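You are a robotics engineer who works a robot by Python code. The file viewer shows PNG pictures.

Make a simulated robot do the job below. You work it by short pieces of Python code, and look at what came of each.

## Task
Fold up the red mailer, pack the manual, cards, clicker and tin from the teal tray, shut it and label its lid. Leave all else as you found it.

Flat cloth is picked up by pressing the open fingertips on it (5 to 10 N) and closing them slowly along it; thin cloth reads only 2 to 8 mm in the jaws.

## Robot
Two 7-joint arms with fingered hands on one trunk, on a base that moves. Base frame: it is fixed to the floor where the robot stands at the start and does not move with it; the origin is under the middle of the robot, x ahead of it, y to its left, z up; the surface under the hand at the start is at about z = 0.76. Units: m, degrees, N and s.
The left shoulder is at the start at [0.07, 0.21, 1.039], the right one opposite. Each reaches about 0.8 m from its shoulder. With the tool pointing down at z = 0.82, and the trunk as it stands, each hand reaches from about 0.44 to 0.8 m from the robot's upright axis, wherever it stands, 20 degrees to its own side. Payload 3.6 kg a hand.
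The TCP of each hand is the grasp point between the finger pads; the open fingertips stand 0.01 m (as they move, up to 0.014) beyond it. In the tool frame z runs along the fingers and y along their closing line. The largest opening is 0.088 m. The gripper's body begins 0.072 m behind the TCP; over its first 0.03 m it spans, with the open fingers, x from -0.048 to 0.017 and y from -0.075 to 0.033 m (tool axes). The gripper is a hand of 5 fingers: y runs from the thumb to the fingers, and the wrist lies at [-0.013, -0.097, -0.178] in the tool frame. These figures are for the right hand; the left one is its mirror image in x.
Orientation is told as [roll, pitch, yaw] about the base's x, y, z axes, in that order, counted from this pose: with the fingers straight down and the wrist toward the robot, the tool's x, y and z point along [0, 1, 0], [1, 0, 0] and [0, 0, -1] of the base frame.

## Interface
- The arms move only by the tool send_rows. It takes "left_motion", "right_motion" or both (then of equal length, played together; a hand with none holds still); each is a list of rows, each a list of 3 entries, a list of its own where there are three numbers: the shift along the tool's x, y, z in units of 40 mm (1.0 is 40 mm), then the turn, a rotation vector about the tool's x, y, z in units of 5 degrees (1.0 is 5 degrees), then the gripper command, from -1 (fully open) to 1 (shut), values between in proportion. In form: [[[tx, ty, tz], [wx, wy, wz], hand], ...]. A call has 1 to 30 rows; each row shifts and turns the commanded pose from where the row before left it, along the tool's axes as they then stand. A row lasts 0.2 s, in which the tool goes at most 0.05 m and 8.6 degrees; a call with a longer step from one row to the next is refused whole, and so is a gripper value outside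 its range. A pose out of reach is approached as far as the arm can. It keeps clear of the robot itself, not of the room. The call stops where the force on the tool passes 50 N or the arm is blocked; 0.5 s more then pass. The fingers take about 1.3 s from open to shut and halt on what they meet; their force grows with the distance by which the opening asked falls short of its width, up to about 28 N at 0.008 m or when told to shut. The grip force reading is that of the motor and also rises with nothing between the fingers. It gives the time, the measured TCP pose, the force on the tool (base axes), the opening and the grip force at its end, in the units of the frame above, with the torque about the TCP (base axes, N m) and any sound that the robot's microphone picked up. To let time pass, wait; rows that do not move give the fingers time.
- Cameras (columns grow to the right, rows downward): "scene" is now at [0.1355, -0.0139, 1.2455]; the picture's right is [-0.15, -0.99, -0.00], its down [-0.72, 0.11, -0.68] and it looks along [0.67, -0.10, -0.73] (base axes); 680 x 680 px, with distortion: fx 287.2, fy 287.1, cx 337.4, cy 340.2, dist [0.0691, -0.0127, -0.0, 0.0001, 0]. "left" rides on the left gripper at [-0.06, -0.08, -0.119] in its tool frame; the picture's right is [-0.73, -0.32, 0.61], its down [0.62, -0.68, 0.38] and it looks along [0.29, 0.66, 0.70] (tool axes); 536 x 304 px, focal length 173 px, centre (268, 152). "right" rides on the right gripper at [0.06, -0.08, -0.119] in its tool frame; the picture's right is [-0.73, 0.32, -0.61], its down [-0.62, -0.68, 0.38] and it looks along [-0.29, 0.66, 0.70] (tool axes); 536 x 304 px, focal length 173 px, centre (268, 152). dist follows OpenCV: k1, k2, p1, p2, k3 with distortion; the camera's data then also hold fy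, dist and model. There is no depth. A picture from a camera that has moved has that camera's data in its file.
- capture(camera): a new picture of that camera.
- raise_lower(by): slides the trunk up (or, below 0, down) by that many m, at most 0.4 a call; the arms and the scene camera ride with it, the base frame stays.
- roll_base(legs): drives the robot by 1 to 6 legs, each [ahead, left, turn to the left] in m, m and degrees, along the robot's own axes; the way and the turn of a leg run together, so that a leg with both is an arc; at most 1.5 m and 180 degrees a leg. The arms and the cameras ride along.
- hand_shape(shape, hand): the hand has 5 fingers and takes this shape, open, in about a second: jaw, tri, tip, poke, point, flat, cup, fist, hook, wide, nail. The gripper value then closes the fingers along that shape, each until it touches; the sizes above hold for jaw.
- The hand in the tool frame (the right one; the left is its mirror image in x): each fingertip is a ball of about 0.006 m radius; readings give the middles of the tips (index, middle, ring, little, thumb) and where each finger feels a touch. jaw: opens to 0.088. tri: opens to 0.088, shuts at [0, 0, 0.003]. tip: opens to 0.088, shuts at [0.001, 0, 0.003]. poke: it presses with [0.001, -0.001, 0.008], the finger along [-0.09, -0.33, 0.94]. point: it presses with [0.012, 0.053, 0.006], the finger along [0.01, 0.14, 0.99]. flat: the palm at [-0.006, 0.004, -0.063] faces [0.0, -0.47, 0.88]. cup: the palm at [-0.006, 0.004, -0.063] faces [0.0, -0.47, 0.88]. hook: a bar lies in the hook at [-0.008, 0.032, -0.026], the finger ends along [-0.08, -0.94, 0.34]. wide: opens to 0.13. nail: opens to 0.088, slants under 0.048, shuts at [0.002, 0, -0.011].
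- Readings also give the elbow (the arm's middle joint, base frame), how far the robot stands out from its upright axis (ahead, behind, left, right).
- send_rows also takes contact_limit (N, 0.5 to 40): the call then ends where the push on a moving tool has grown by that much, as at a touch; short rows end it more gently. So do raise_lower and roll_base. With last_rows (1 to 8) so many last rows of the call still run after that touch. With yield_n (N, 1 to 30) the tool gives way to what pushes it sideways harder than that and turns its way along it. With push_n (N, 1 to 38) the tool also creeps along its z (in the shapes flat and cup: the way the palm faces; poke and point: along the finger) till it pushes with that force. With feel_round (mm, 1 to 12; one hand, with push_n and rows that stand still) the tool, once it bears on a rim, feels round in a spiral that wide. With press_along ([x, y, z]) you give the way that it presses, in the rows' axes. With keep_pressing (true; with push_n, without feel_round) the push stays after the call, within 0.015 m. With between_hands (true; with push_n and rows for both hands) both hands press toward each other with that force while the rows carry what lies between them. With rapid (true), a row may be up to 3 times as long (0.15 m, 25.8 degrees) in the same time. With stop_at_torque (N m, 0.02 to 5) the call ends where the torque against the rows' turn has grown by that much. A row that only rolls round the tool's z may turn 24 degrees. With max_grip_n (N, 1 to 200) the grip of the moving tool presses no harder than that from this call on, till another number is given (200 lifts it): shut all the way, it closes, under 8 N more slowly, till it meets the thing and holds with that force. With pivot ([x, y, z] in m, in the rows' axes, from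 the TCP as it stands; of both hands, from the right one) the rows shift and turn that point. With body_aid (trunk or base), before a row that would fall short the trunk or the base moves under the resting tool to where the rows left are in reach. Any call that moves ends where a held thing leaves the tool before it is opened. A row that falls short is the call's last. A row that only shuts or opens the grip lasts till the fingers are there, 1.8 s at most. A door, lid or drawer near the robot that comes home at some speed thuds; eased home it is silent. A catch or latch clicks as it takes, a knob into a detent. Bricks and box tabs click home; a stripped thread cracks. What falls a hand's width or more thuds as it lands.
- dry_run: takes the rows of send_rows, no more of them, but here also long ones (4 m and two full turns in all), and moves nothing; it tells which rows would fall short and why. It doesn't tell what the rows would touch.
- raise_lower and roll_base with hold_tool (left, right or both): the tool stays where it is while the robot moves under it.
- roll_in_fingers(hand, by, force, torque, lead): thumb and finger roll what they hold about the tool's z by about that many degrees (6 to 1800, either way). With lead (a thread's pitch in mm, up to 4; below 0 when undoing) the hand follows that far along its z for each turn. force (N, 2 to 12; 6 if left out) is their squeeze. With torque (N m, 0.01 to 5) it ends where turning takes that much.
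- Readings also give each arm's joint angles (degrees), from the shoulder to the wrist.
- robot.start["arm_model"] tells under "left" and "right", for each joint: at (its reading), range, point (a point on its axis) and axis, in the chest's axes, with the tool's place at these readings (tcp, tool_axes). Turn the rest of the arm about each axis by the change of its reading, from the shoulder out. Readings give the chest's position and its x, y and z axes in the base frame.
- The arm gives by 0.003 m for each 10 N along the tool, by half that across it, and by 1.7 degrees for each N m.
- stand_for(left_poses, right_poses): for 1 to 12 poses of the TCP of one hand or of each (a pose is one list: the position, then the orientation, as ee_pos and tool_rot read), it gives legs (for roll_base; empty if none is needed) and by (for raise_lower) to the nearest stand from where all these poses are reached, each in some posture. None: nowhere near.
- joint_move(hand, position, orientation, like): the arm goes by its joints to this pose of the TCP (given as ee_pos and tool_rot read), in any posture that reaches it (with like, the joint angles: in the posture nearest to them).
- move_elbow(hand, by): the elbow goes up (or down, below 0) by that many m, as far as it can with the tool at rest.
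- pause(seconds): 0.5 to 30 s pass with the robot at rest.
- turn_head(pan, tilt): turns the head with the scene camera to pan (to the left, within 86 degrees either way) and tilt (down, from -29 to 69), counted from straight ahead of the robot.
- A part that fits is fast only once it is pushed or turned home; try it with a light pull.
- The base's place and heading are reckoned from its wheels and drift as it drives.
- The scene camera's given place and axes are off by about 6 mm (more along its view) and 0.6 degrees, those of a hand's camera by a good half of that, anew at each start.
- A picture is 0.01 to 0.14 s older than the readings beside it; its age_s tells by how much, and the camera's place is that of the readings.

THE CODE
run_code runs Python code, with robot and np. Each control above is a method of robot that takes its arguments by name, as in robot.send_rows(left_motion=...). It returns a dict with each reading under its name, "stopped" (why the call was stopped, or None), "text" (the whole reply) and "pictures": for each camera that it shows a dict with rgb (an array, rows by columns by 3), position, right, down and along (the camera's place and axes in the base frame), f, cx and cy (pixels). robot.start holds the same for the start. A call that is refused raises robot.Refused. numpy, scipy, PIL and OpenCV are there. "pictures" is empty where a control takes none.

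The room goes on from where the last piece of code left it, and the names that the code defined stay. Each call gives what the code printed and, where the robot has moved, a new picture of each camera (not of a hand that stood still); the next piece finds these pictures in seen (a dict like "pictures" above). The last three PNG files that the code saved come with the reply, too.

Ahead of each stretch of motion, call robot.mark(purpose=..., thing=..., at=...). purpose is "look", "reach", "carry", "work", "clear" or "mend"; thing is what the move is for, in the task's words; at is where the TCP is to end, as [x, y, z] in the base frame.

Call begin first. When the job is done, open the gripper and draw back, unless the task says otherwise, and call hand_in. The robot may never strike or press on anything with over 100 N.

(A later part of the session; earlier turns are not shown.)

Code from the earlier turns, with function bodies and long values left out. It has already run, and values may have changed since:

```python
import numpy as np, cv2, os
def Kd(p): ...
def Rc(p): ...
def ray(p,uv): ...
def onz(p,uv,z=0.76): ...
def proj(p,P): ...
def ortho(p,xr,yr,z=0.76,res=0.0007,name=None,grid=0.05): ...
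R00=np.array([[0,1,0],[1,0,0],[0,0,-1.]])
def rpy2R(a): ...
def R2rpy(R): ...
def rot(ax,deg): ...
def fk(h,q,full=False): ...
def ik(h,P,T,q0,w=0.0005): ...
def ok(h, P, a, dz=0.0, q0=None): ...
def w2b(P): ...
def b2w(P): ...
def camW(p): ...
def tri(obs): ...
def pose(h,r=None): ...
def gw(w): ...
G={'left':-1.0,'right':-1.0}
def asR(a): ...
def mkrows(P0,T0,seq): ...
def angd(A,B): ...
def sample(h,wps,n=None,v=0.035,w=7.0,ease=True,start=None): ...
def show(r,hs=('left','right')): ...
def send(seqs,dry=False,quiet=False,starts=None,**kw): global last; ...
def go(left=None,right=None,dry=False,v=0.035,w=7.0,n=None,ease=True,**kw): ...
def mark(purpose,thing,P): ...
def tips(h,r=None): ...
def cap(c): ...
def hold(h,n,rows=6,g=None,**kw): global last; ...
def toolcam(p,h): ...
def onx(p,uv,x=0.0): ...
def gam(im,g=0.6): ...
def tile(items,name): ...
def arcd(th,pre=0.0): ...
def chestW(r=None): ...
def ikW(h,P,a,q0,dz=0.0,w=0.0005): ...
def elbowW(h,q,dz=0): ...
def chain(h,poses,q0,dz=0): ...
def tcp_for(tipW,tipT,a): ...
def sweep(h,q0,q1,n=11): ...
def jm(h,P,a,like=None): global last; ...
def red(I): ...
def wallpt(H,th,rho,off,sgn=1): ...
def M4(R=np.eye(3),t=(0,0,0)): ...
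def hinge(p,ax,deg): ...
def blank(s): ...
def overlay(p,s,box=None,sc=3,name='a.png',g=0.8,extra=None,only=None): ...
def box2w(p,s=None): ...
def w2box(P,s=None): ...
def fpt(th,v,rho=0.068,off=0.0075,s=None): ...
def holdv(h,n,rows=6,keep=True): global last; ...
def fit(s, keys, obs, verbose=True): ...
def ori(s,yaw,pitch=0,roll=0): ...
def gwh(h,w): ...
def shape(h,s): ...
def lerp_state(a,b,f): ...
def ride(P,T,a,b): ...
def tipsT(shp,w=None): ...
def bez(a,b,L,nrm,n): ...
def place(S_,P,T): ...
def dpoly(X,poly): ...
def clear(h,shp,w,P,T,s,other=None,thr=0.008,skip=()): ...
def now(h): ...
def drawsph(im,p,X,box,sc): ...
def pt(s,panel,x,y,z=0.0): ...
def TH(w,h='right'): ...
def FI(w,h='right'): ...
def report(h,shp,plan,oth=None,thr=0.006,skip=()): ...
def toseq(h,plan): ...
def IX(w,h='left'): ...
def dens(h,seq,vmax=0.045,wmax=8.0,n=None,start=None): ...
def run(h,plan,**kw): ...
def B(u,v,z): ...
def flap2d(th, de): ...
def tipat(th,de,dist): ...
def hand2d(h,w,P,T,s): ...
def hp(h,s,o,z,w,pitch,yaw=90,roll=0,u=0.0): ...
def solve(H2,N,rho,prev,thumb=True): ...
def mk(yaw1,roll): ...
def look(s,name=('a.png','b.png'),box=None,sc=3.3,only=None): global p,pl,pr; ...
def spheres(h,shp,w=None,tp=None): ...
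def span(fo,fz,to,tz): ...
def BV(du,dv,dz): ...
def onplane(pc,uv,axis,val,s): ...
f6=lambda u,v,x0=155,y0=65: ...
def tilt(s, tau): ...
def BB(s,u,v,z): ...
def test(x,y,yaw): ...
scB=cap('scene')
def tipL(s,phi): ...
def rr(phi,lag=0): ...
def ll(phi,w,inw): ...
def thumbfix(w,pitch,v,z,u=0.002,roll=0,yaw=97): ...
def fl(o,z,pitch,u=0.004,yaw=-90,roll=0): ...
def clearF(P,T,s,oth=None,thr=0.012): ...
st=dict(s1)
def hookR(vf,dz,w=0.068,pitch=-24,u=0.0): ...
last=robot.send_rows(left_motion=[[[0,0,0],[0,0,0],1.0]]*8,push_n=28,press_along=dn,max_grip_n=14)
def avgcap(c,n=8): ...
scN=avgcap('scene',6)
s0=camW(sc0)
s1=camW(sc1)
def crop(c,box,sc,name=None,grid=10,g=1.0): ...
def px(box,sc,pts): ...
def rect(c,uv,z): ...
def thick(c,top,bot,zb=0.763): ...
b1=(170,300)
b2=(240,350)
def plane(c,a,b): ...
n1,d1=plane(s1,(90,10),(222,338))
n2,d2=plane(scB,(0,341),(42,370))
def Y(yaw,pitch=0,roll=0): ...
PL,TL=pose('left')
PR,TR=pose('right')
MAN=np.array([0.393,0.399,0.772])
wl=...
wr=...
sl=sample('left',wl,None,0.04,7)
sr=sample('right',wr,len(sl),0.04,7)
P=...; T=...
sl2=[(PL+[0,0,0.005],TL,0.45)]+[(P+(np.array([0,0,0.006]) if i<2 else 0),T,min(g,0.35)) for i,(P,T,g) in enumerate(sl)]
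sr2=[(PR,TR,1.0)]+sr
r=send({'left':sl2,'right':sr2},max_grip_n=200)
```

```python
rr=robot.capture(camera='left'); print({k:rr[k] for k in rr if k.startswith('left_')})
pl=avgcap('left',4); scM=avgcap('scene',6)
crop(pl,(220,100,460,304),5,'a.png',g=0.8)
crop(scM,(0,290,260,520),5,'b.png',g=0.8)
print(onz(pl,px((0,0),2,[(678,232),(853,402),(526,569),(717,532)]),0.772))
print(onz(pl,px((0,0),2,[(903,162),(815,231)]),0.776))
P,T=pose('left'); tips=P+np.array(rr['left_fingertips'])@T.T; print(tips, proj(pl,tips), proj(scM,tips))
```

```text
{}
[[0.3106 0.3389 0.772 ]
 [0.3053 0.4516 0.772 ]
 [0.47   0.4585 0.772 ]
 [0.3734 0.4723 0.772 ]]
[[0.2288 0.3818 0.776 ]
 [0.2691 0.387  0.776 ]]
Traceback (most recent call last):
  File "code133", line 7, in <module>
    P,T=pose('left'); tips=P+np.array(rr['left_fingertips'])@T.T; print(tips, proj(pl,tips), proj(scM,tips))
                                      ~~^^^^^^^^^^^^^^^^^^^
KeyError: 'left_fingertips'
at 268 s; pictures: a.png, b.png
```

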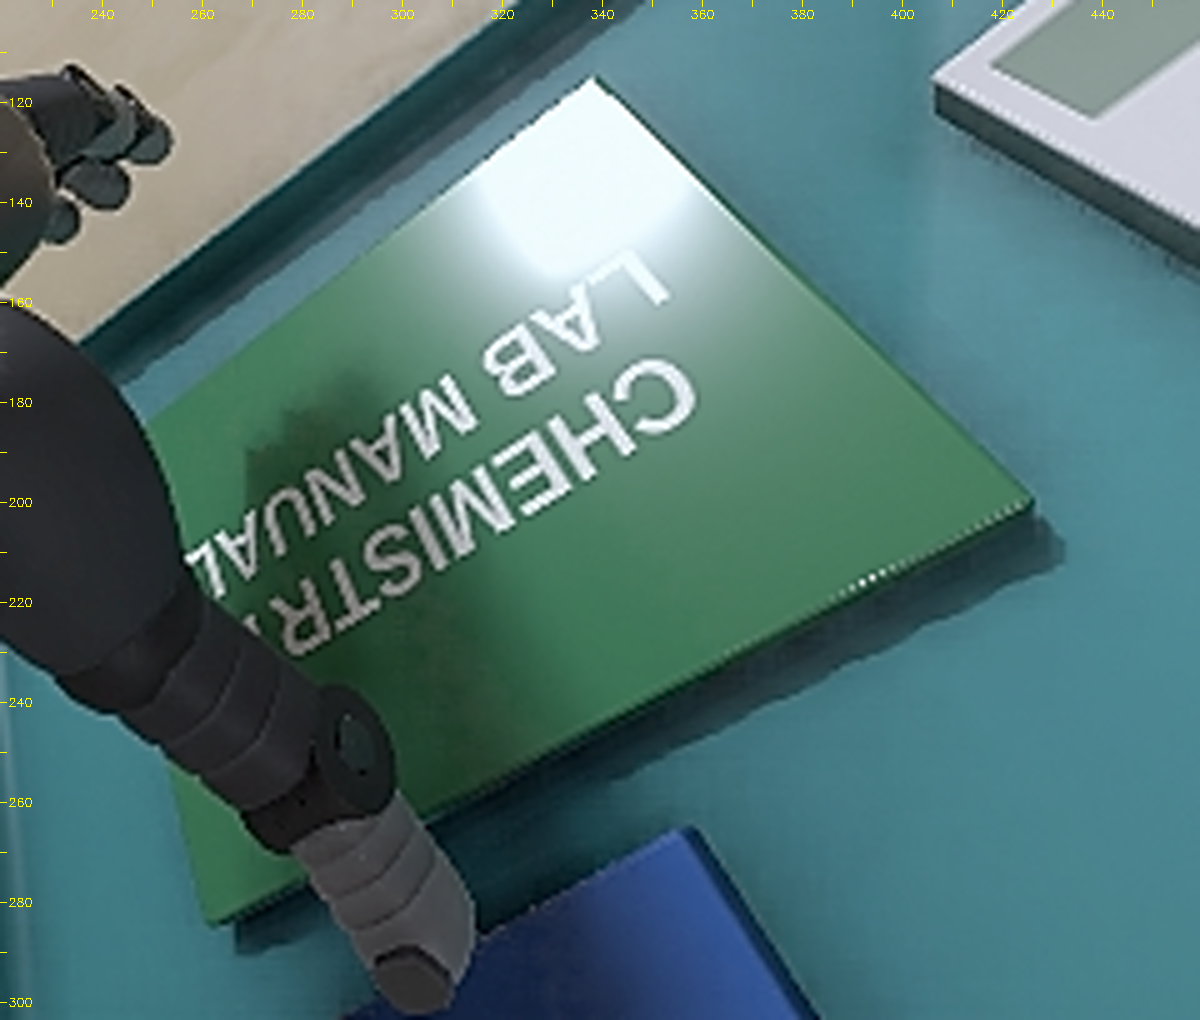

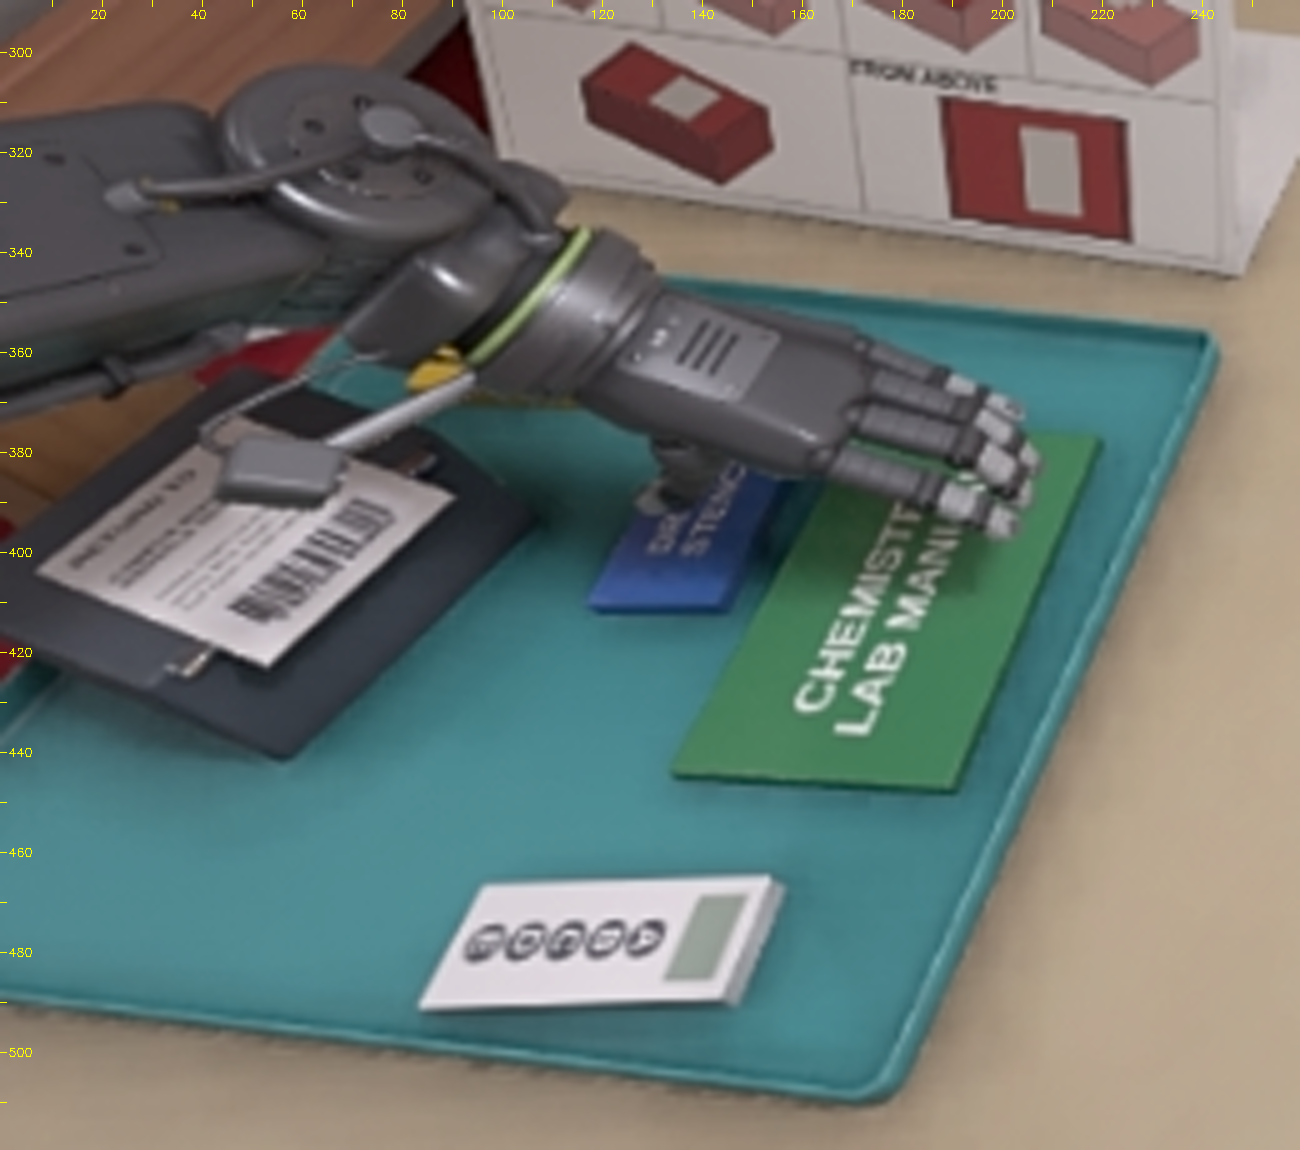

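```python
P,T=pose('left'); tips=P+np.array(last['left_fingertips'])@T.T; print(tips, proj(pl,tips), proj(scM,tips))
G['left']=-1
TM=Y(-86.8,-1.3,-5); PM=np.array([0.389,0.398,0.769])
mark('reach','manual',PM+[0,0,-0.008])
r=go(left=[(PM+[0,0,0.02],TM,-1),(PM+[0,0,0.004],TM,-1)],v=0.025)
pl=avgcap('left',2); crop(pl,(200,60,536,304),3.5,'a.png',g=0.8)
print(last['left_fingertips'])
```

```text
[[0.3943 0.3309 0.8333]
 [0.4083 0.33   0.8349]
 [0.4215 0.332  0.838 ]
 [0.4374 0.3402 0.8522]
 [0.3899 0.4692 0.8377]] [[249.8766 129.816 ]
 [239.7574 136.2283]
 [229.9912 143.171 ]
 [210.8143 151.5702]
 [300.7183 277.6873]] [[202.639  392.4288]
 [205.796  386.2592]
 [207.1157 380.0991]
 [204.2938 369.7359]
 [135.946  385.8063]]
L pos [0.3881 0.3989 0.7743] rpy [ -5.   -1.2 -86.9] F [-0.2 -0.3  0.1] M [-0.01  0.03  0.  ] w 0.1299 gf 0.0 q [  80   72 -121   78  -37   59   71]
   > left joints allow a turn about the tool's z of: [70.0, -50.0]
[[-0.0047, 0.0699, -0.0121], [0.0086, 0.0706, -0.0108], [0.0234, 0.0715, -0.0135], [0.038, 0.0635, -0.0311], [0.0005, -0.071, -0.0133]]
at 269 s; pictures: scene, left, a.png
```

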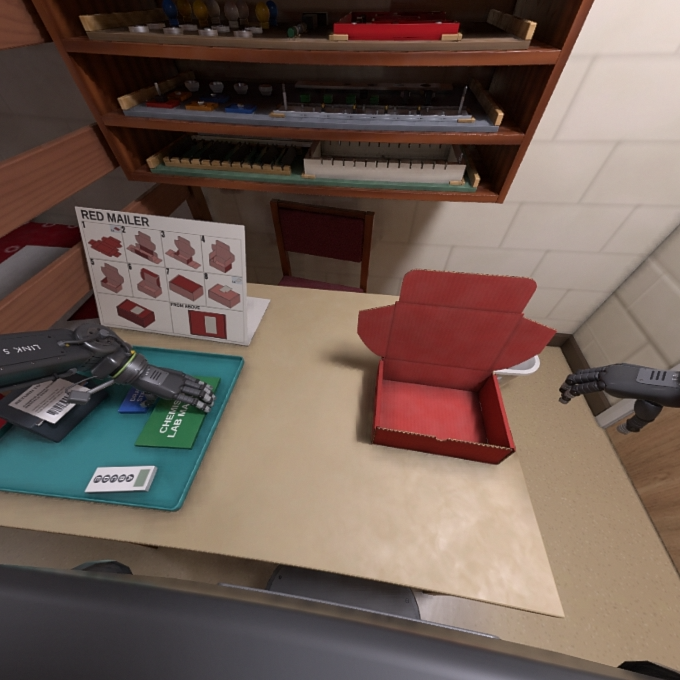

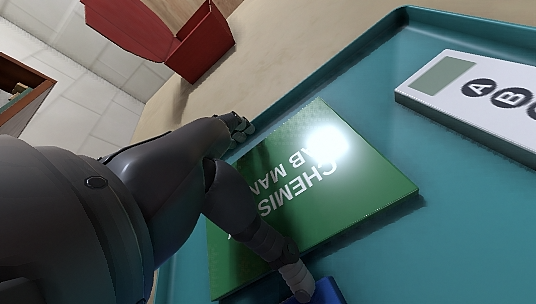

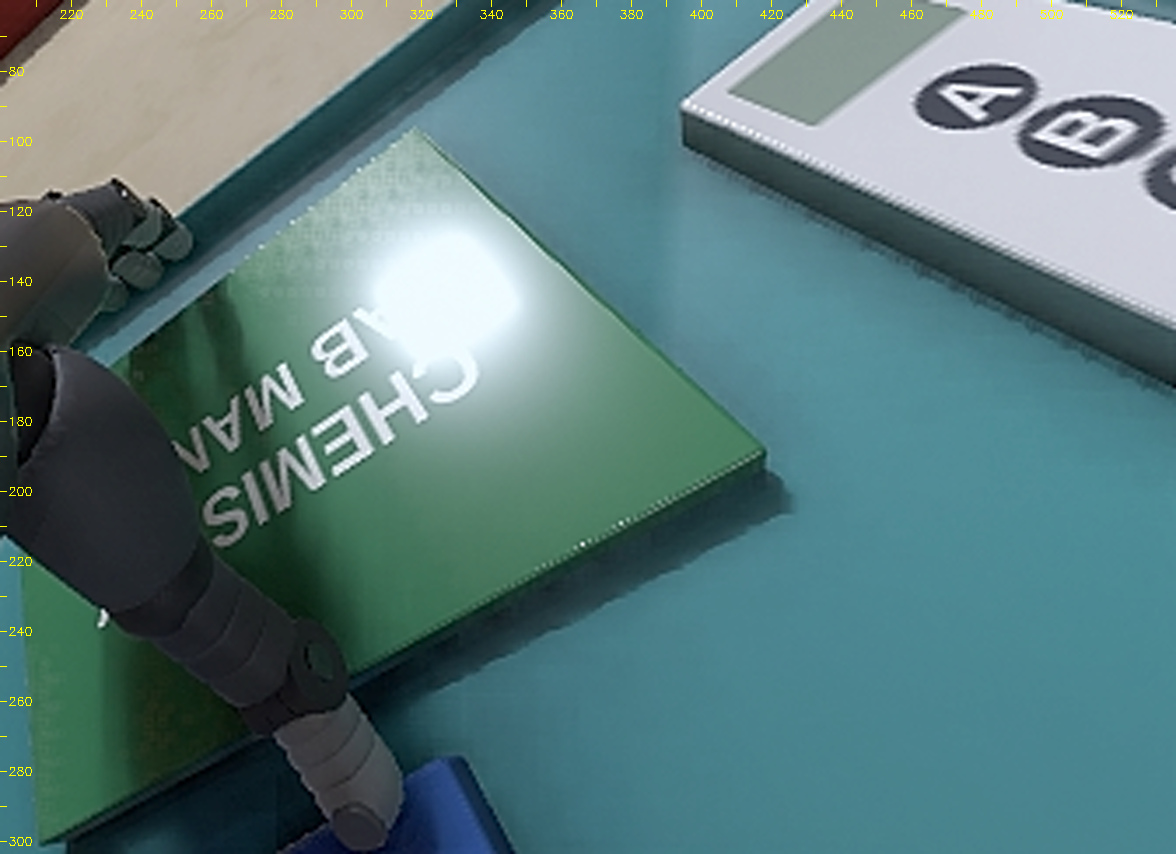

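```python
uv=px((200,60),3.5,[(414,127),(766,453),(40,842),(446,757)])
for z in (0.769,0.771,0.773): print(z,onz(pl,uv,z).tolist())
pl0=camW(seen['left']); 
P,T=pose('left'); tips=P+np.array(last['left_fingertips'])@T.T; print(tips, proj(pl,tips))
print(pl['position'])
# side thickness
print('manual',thick(pl,*px((200,60),3.5,[(766,453),(766,469)]),zb=0.762),'clicker',thick(pl,*px((200,60),3.5,[(681,106),(684,143)]),zb=0.762))
print('rim',onz(pl,px((200,60),3.5,[(200,195),(380,45)]),0.775),onz(pl,px((200,60),3.5,[(200,265),(400,110)]),0.762))
```

```text
0.769 [[0.30935618808621057, 0.33650445938723417, 0.769], [0.3043736095546682, 0.4519546719829913, 0.769], [0.47252529254197007, 0.45869672252249216, 0.769], [0.3748653974238263, 0.472319698407878, 0.769]]
0.771 [[0.3097577422534504, 0.33877344958990285, 0.771], [0.30485437800698817, 0.45238820570560023, 0.771], [0.4703327432997383, 0.4590230694320725, 0.771], [0.37422546972560317, 0.47242946382484485, 0.771]]
0.773 [[0.3101592964206901, 0.34104243979257154, 0.773], [0.3053351464593081, 0.4528217394282092, 0.773], [0.4681401940575065, 0.4593494163416528, 0.773], [0.37358554202738004, 0.47253922924181174, 0.773]]
[[0.3882 0.3291 0.7882]
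 [0.4014 0.3291 0.7858]
 [0.4164 0.329  0.7872]
 [0.432  0.3382 0.8033]
 [0.3859 0.4701 0.786 ]] [[245.6585 126.6394]
 [238.1284 134.7729]
 [227.4186 141.7221]
 [206.7958 148.3331]
 [297.9893 279.8907]]
[0.3346 0.4792 0.8948]
manual (array([0.3045, 0.4526, 0.762 ]), np.float64(0.0085), np.float64(1.02)) clicker (array([0.2687, 0.3873, 0.762 ]), np.float64(0.012), np.float64(0.39))
rim [[0.3762 0.3058 0.775 ]
 [0.3012 0.302  0.775 ]] [[0.3904 0.3204 0.762 ]
 [0.3075 0.318  0.762 ]]
at 269 s; pictures: none, as the robot has not moved
```

```python
P,T=pose('left')
g1=gwh('left',0.125)
P1=np.array([0.390,0.3962,0.7715])
seq=[(P1,T,g1),(P1+[0,0,-0.004],T,g1),(P1+[0,0,-0.008],T,g1),(P1+[0,0,-0.012],T,g1),(P1+[0,0,-0.016],T,g1)]
r=send({'left':seq},contact_limit=2.5)
P,T=pose('left'); tips=P+np.array(last['left_fingertips'])@T.T; print(tips)
pl=avgcap('left',2); crop(pl,(200,60,536,304),3.5,'a.png',g=0.8)
```

```text
STOPPED: stopped in row 5 (left hand): the force on the tool changed by as much as was asked; the commanded pose now lies on the row's line, as far along as the tool got
L pos [0.389  0.3954 0.7596] rpy [ -5.   -1.1 -86.8] F [-0.5  1.9  1.3] M [0.08 0.01 0.02] w 0.1264 gf 0.1 q [  77   70 -120   76  -36   57   70]
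   > left_touch: [-, -, -, -, [0.0008, -0.0573, -0.0143]]
   > left joints allow a turn about the tool's z of: [280.0, -50.0]
   > stopped in row 5 (left hand): the force on the tool changed by as much as was asked; the commanded pose now lies on the row's line, as far along as the tool got
[[0.389  0.3273 0.7721]
 [0.4032 0.3281 0.7683]
 [0.4168 0.3285 0.7708]
 [0.4335 0.3349 0.7876]
 [0.3864 0.4646 0.7691]]
at 271 s; pictures: scene, left, a.png
```

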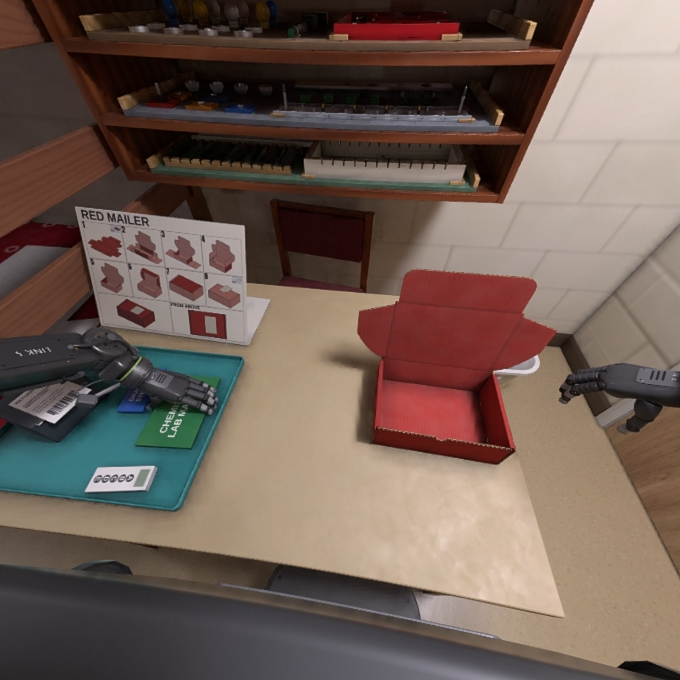

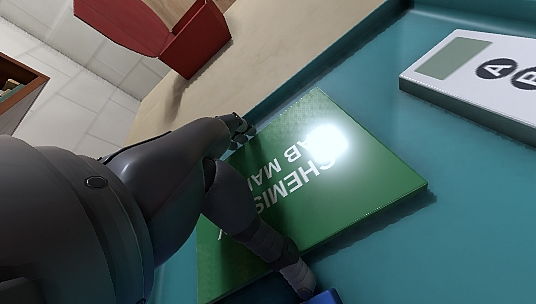

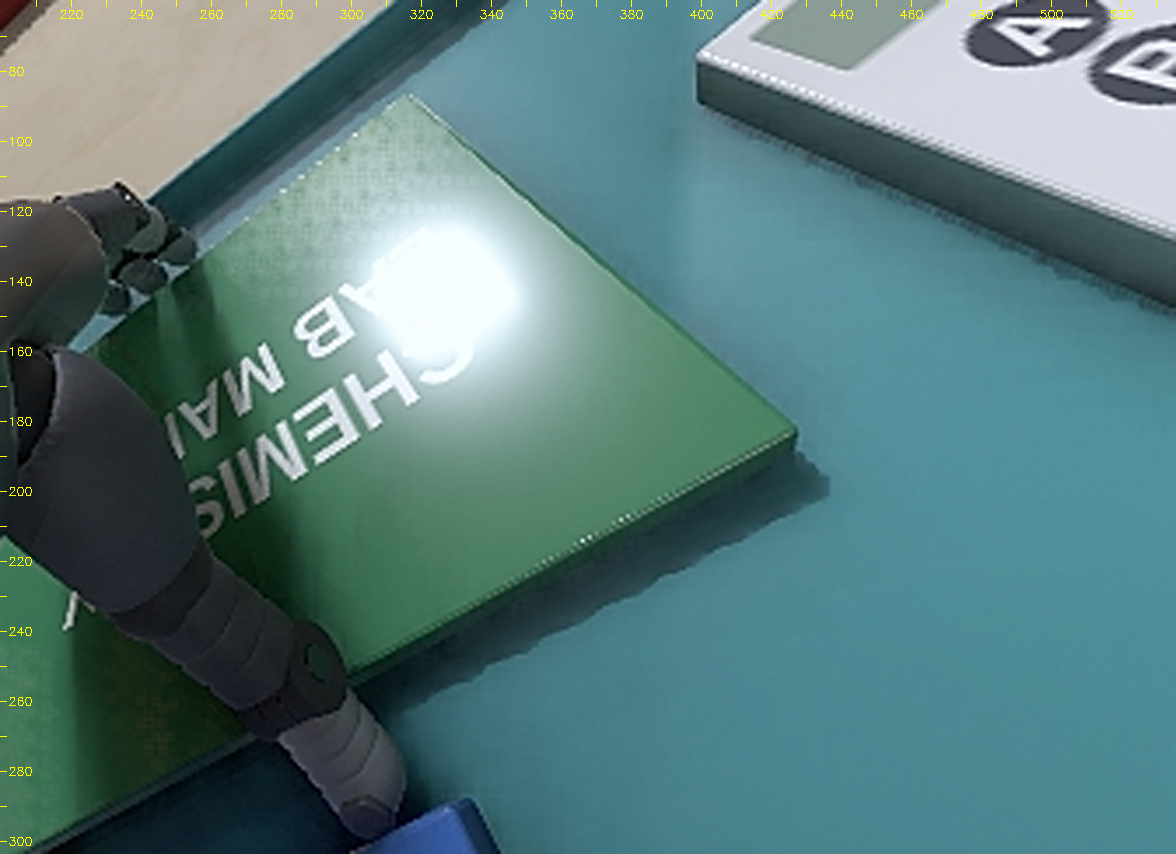

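```python
P,T=pose('left')
mark('reach','manual',P)
dn=[float(x) for x in T.T@np.array([0,0,-1.])]
sh=list(T.T@np.array([0,0.001,0])/0.04)
rows=[[sh,[0,0,0],gwh('left',0.120)],[sh,[0,0,0],gwh('left',0.116)],[[0,0,0],[0,0,0],gwh('left',0.112)],[[0,0,0],[0,0,0],gwh('left',0.108)],[[0,0,0],[0,0,0],gwh('left',0.10)],[[0,0,0],[0,0,0],1.0]]
rows=[[[float(x) for x in a],b,c] for a,b,c in rows]
last=robot.send_rows(left_motion=rows,push_n=3,press_along=dn,max_grip_n=12); G['left']=1.0
show(last,('left',))
P,T=pose('left'); tips=P+np.array(last['left_fingertips'])@T.T; print(tips)
pl=avgcap('left',2); crop(pl,(200,60,536,304),3.5,'a.png',g=0.8)
```

```text
L pos [0.391  0.3972 0.7613] rpy [ -4.9  -1.1 -86.8] F [-0.2  0.1  4.8] M [ 0.13  0.01 -0.01] w 0.1231 gf 5.0 q [  77   70 -120   76  -36   58   70]
   > left_mean force: [-0.52, 0.82, 3.97]
   > left_touch: [[-0.0049, 0.0601, -0.0103], [0.0133, 0.0697, -0.0022], [0.0228, 0.0596, -0.0139], -, [-0.0004, -0.0577, -0.0105]]
   > right_mean force: [-0.51, -0.12, -0.01]
   > left joints allow a turn about the tool's z of: [280.0, -50.0]
[[0.3904 0.3325 0.7711]
 [0.4043 0.3328 0.7691]
 [0.4186 0.3336 0.7696]
 [0.4332 0.3414 0.7838]
 [0.3877 0.4634 0.7687]]
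at 273 s; pictures: scene, left, a.png
```

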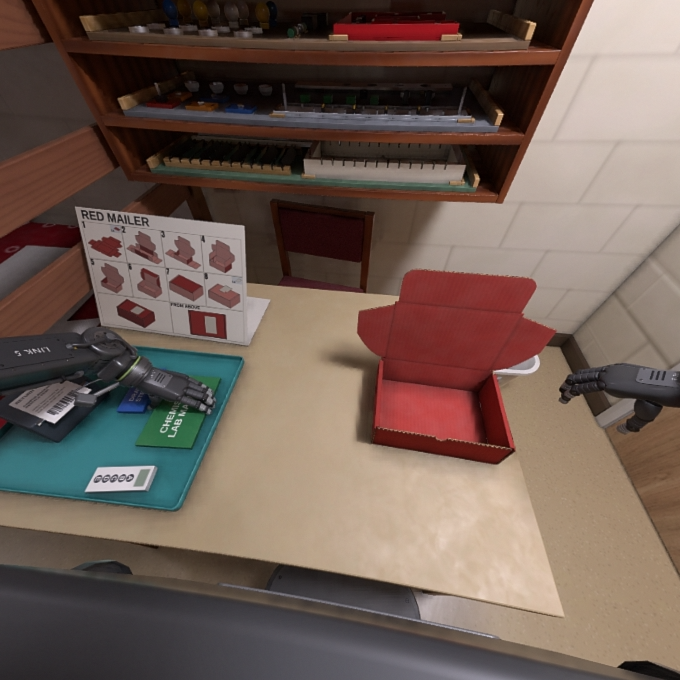

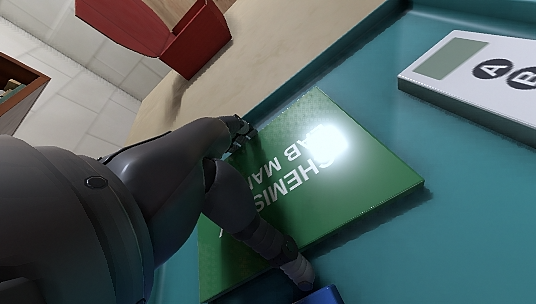

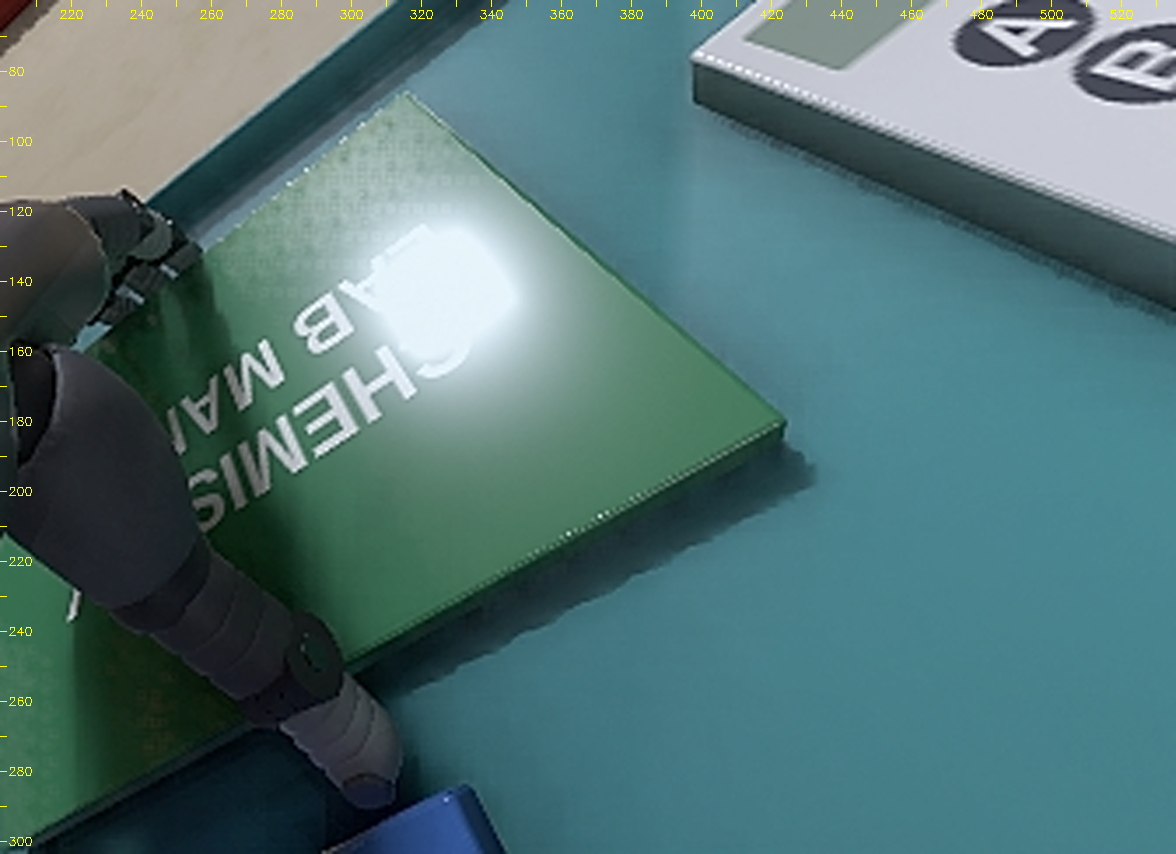

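```python
P,T=pose('left')
mark('carry','manual',P+[0,0,0.02])
seq=[(P,T,1.0)]*2+[(P+[0,0,z],T,1.0) for z in (0.002,0.005,0.010,0.016,0.022)]
r=send({'left':seq},max_grip_n=12)
P,T=pose('left'); tips=P+np.array(last['left_fingertips'])@T.T; print(tips)
pl=avgcap('left',2); crop(pl,(200,60,536,304),3.5,'a.png',g=0.8)
```

```text
STOPPED: stopped in row 7 (left hand): the held thing left the tool; the commanded pose is now the measured one
L pos [0.389  0.3976 0.7785] rpy [ -5.   -1.2 -87. ] F [-0.6  1.7  0.7] M [0.1  0.01 0.01] w 0.1118 gf 10.0 q [  80   72 -120   78  -38   59   72]
   > left_touch: [-, -, -, -, [-0.0005, -0.055, 0.003]]
   > left joints allow a turn about the tool's z of: [70.0, -50.0]
   > stopped in row 7 (left hand): the held thing left the tool; the commanded pose is now the measured one
[[0.3877 0.3384 0.7855]
 [0.4014 0.3383 0.7828]
 [0.4152 0.3388 0.7831]
 [0.4296 0.3451 0.7984]
 [0.3868 0.4521 0.7787]]
at 275 s; pictures: scene, left, a.png
```

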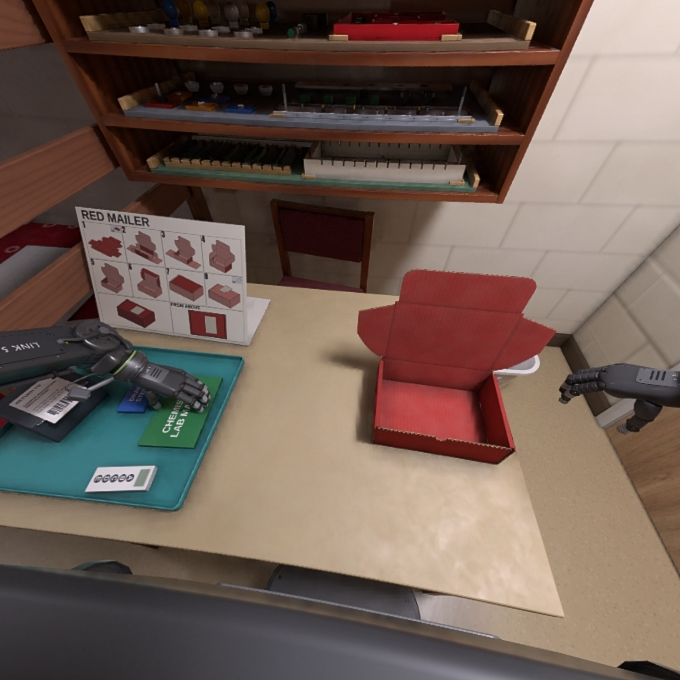

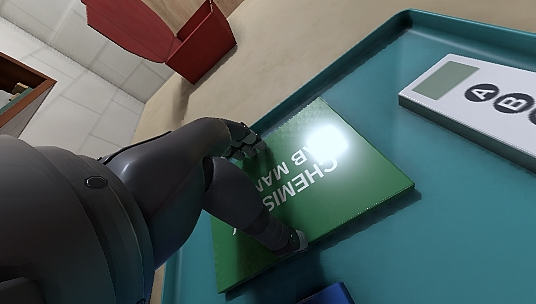

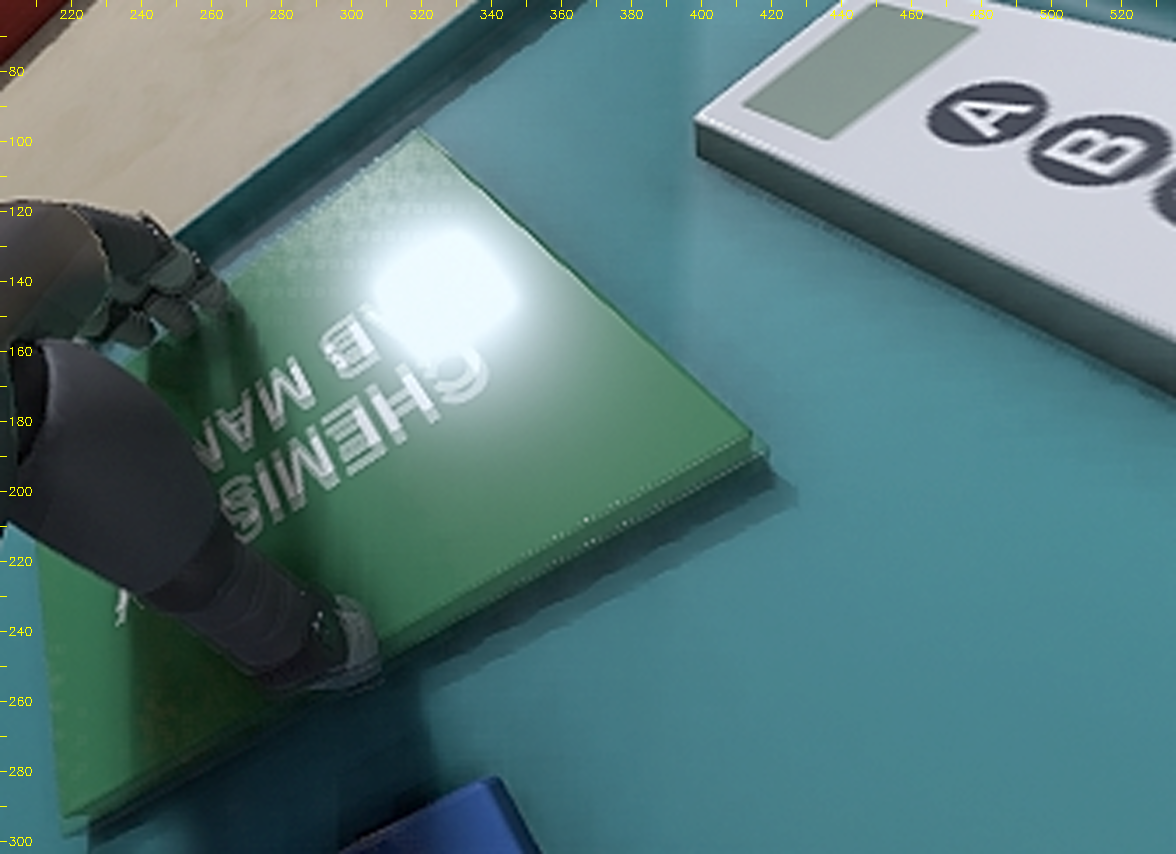

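```python
pl=avgcap('left',3); a=crop(pl,(200,60,536,304),3.5,'a.png',g=0.8)
print(onz(pl,px((200,60),3.5,[(416,127),(752,434),(64,820)]),0.772))
# thumb joint centres in the tool frame, on plane x=const
camL=dict(position=np.array([-0.06,-0.08,-0.119]),right=np.array([-0.73,-0.32,0.61]),down=np.array([0.62,-0.68,0.38]),along=np.array([0.29,0.66,0.70]),f=173,cx=268,cy=152)
def onx(uv,x):
    d=camL['along']+camL['right']*(uv[0]-268)/173+camL['down']*(uv[1]-152)/173
    return camL['position']+d*(x-camL['position'][0])/d[0]
for nm,uv,x in [('IP',(290.9,248.6),-0.007),('tip',(305,282),-0.002),('MCP',(250,222),-0.003),('IPopen',(290.9,248.6),0)]:
    print(nm,onx(uv,x))
sc=avgcap('scene',6); crop(sc,(110,340,250,460),8,'b.png',g=0.7); crop(sc,(540,340,680,460),8,'c.png',g=0.7)
```

```text
[[0.3111 0.332  0.772 ]
 [0.3055 0.4458 0.772 ]
 [0.4713 0.4543 0.772 ]]
IP [-0.007  -0.0566 -0.0215]
tip [-0.002  -0.0722 -0.0111]
MCP [-0.003  -0.0414 -0.046 ]
IPopen [ 0.     -0.0535 -0.0086]
at 275 s; pictures: a.png, b.png, c.png
```

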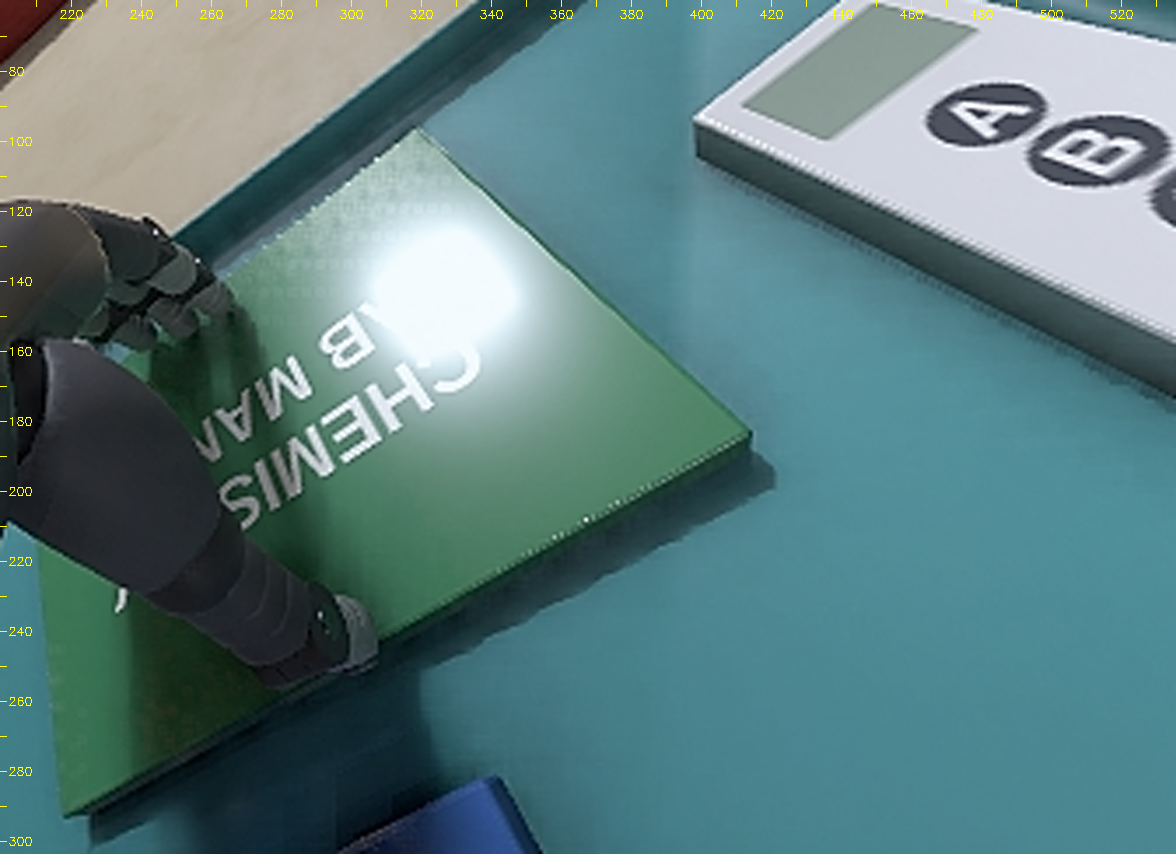

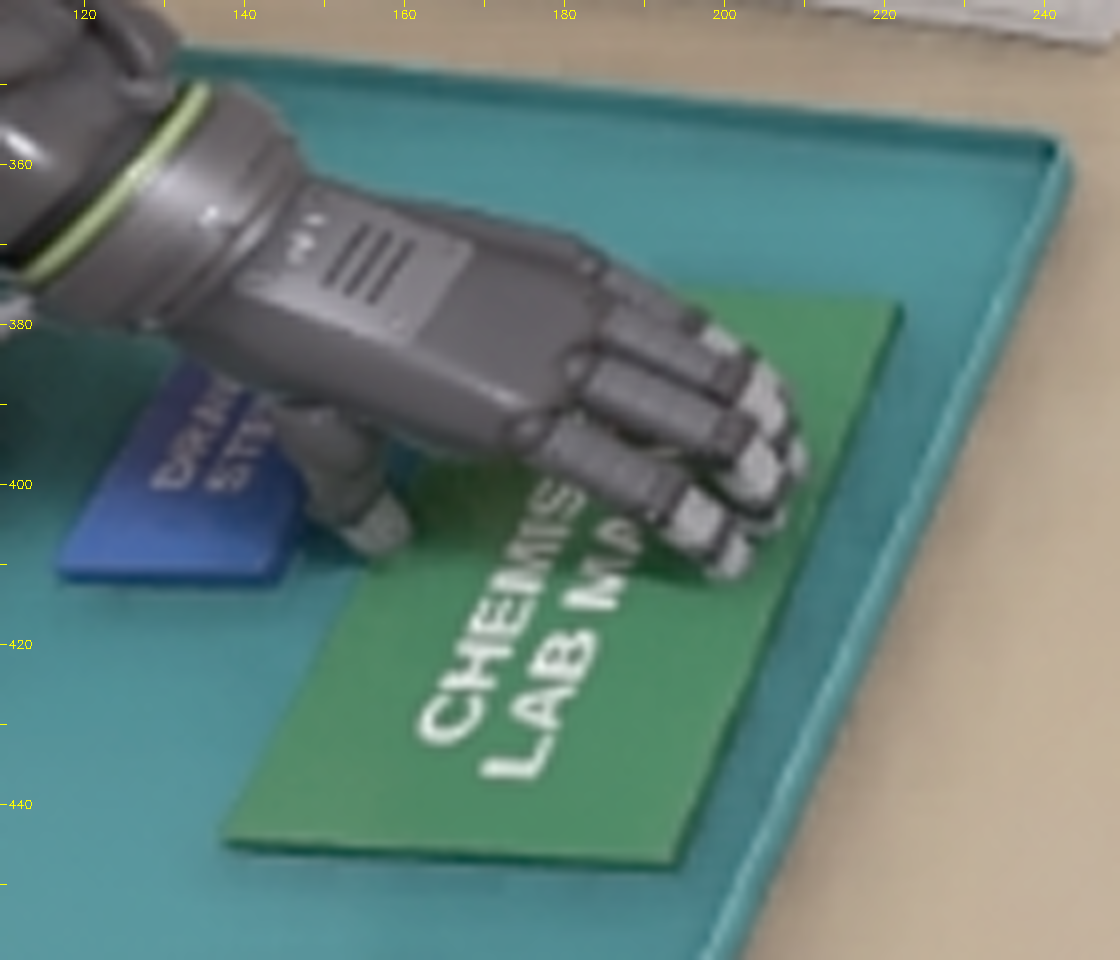

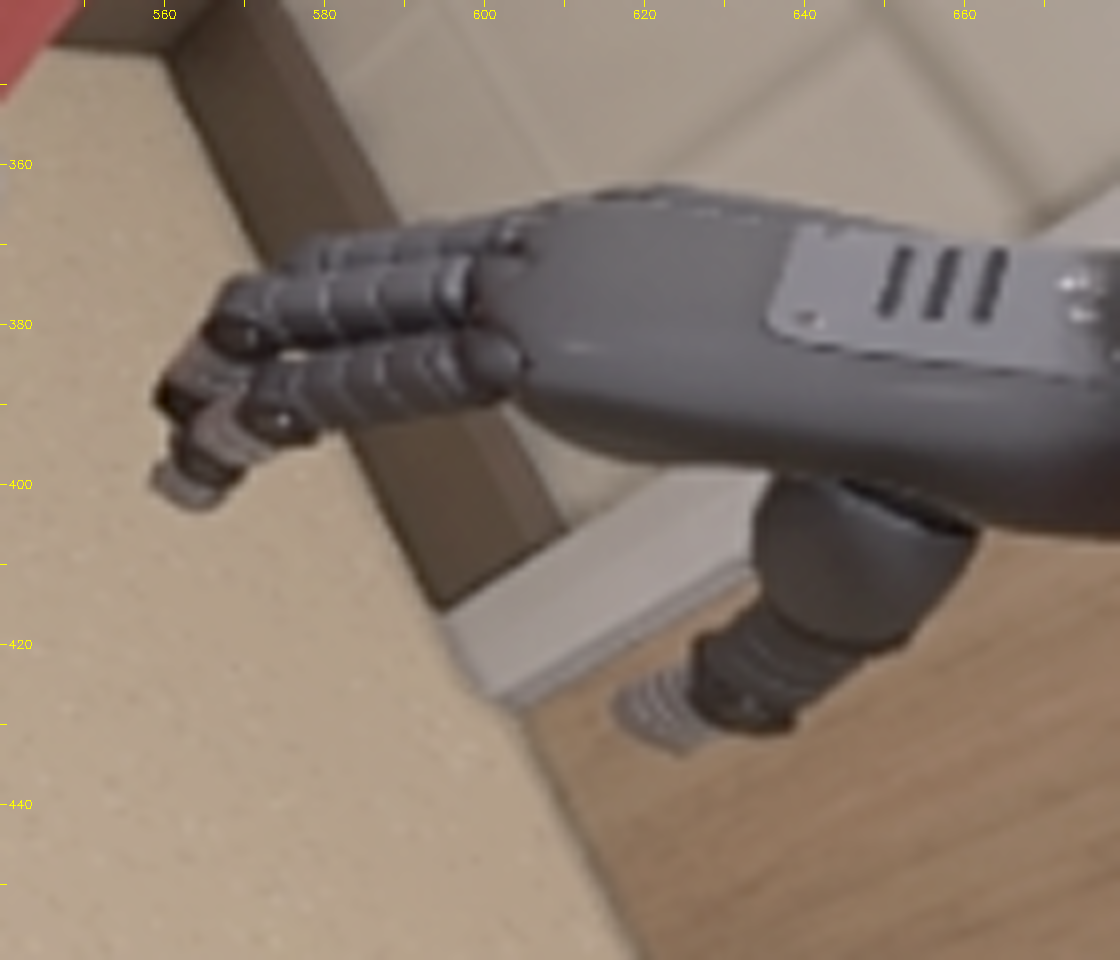

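```python
P,T=pose('left')
TM=Y(-87.1,4.2,-2)
P1=np.array([0.389,0.3975,0.777])
mark('mend','manual',[0.389,0.402,0.763])
seq=[(P+[0,0,0.002],T,-1),(P1+[0,0,0.002],Y(-87.1,2,-3.5),-1),(P1,TM,-1),(P1+[0,0,-0.005],TM,-1)]
r=send({'left':seq},quiet=True)
P,T=pose('left')
r=send({'left':[(np.array([0.389,0.3975,P[2]-d]),TM,-1) for d in (0.004,0.008,0.012,0.015)]},contact_limit=3)
P,T=pose('left'); tips=P+np.array(last['left_fingertips'])@T.T; print(tips,last['left_fingertips'])
pl=avgcap('left',2); crop(pl,(200,60,536,304),3.5,'a.png',g=0.8)
```

```text
STOPPED: stopped in row 4 (left hand): the force on the tool changed by as much as was asked; the commanded pose now lies on the row's line, as far along as the tool got
L pos [0.3893 0.3981 0.7638] rpy [ -2.    4.3 -87.3] F [-0.2 -1.3  0.8] M [-0.09 -0.04  0.02] w 0.1301 gf 0.0 q [  80   73 -121   83  -45   52   76]
   > left_touch: [[-0.006, 0.0645, -0.0149], [0.0135, 0.0746, -0.006], -, -, -]
   > left joints allow a turn about the tool's z of: [240.0, -40.0]
   > stopped in row 4 (left hand): the force on the tool changed by as much as was asked; the commanded pose now lies on the row's line, as far along as the tool got
[[0.3886 0.3271 0.771 ]
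 [0.4021 0.3264 0.7691]
 [0.4162 0.3273 0.7731]
 [0.4319 0.3328 0.7883]
 [0.3861 0.4676 0.782 ]] [[-0.0045, 0.0701, -0.0123], [0.009, 0.0716, -0.011], [0.023, 0.0711, -0.0155], [0.0384, 0.0652, -0.0308], [-0.0004, -0.0707, -0.0129]]
at 279 s; pictures: scene, left, a.png
```

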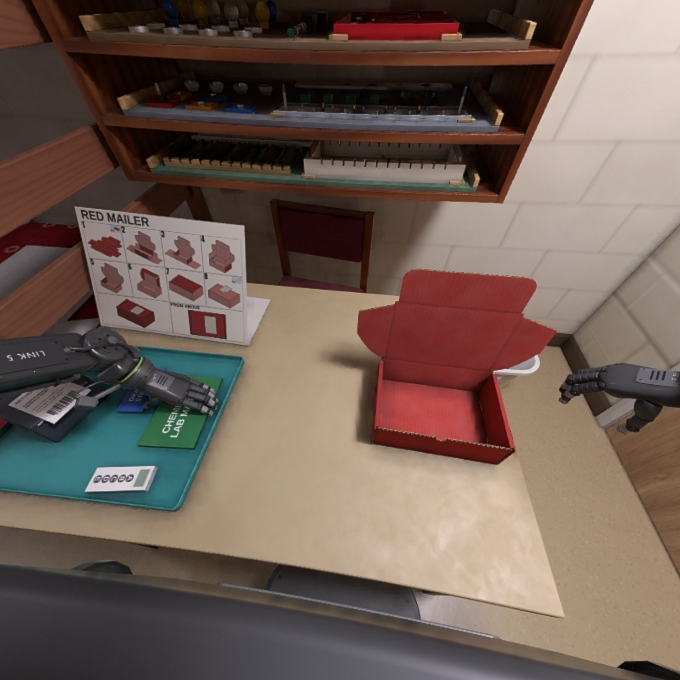

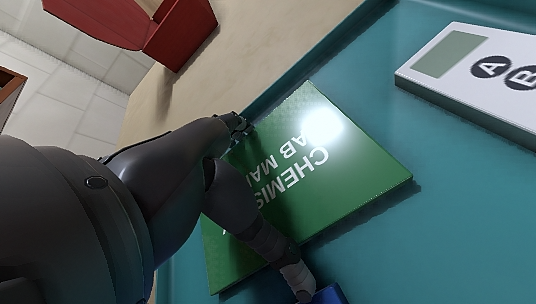

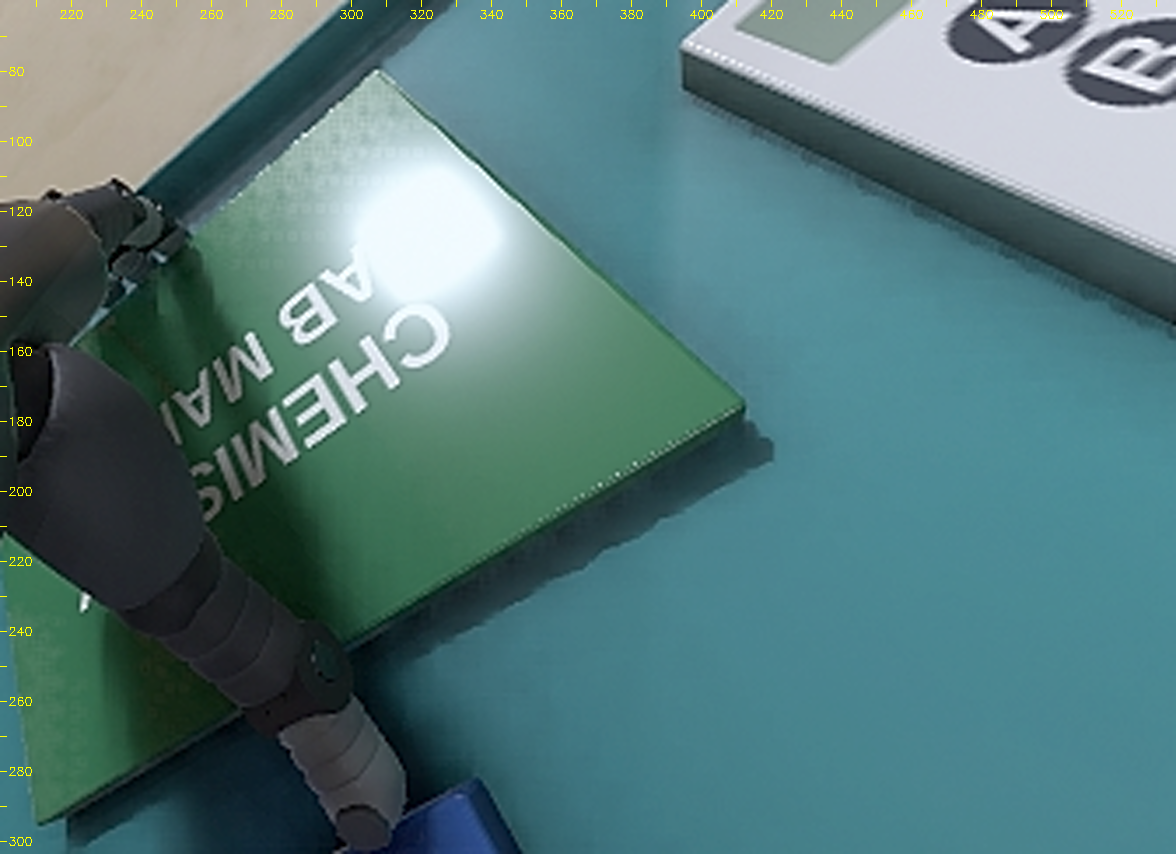

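```python
P,T=pose('left')
dn=[float(x) for x in T.T@np.array([0,0,-1.])]
sh=[float(x) for x in T.T@np.array([0,0.0012,0])/0.04]
rows=[[sh,[0,0,0],-1.0],[[0,0,0],[0,0,0],-1.0],[[0,0,0],[0,0,0],1.0],[[0,0,0],[0,0,0],1.0],[[0,0,0],[0,0,0],1.0],[[0,0,0],[0,0,0],1.0]]
last=robot.send_rows(left_motion=rows,push_n=4,press_along=dn,max_grip_n=12); G['left']=1.0
show(last,('left',))
P,T=pose('left'); tips=P+np.array(last['left_fingertips'])@T.T; print(tips,last['left_fingertips'])
pl=avgcap('left',2); crop(pl,(200,60,536,304),3.5,'a.png',g=0.8)
```

```text
L pos [0.3886 0.3988 0.7663] rpy [ -1.8   4.1 -87.3] F [0.3 0.3 3.7] M [-0.18 -0.06  0.02] w 0.1224 gf 6.5 q [  80   73 -121   83  -45   52   76]
   > left_mean force: [0.28, -1.26, 4.48]
   > left_touch: [[-0.0049, 0.0617, -0.0123], [0.0121, 0.07, -0.0035], -, -, [-0.0002, -0.0528, -0.0035]]
   > right_mean force: [-0.08, -0.1, -0.12]
   > left joints allow a turn about the tool's z of: [240.0, -40.0]
[[0.3869 0.3318 0.7712]
 [0.4001 0.3309 0.7695]
 [0.4148 0.3312 0.773 ]
 [0.4295 0.3393 0.7855]
 [0.3854 0.4566 0.7745]] [[-0.0051, 0.0663, -0.0095], [0.0081, 0.068, -0.0083], [0.0226, 0.0681, -0.0123], [0.0373, 0.0598, -0.0247], [-0.0006, -0.0583, -0.004]]
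at 282 s; pictures: scene, left, a.png
```

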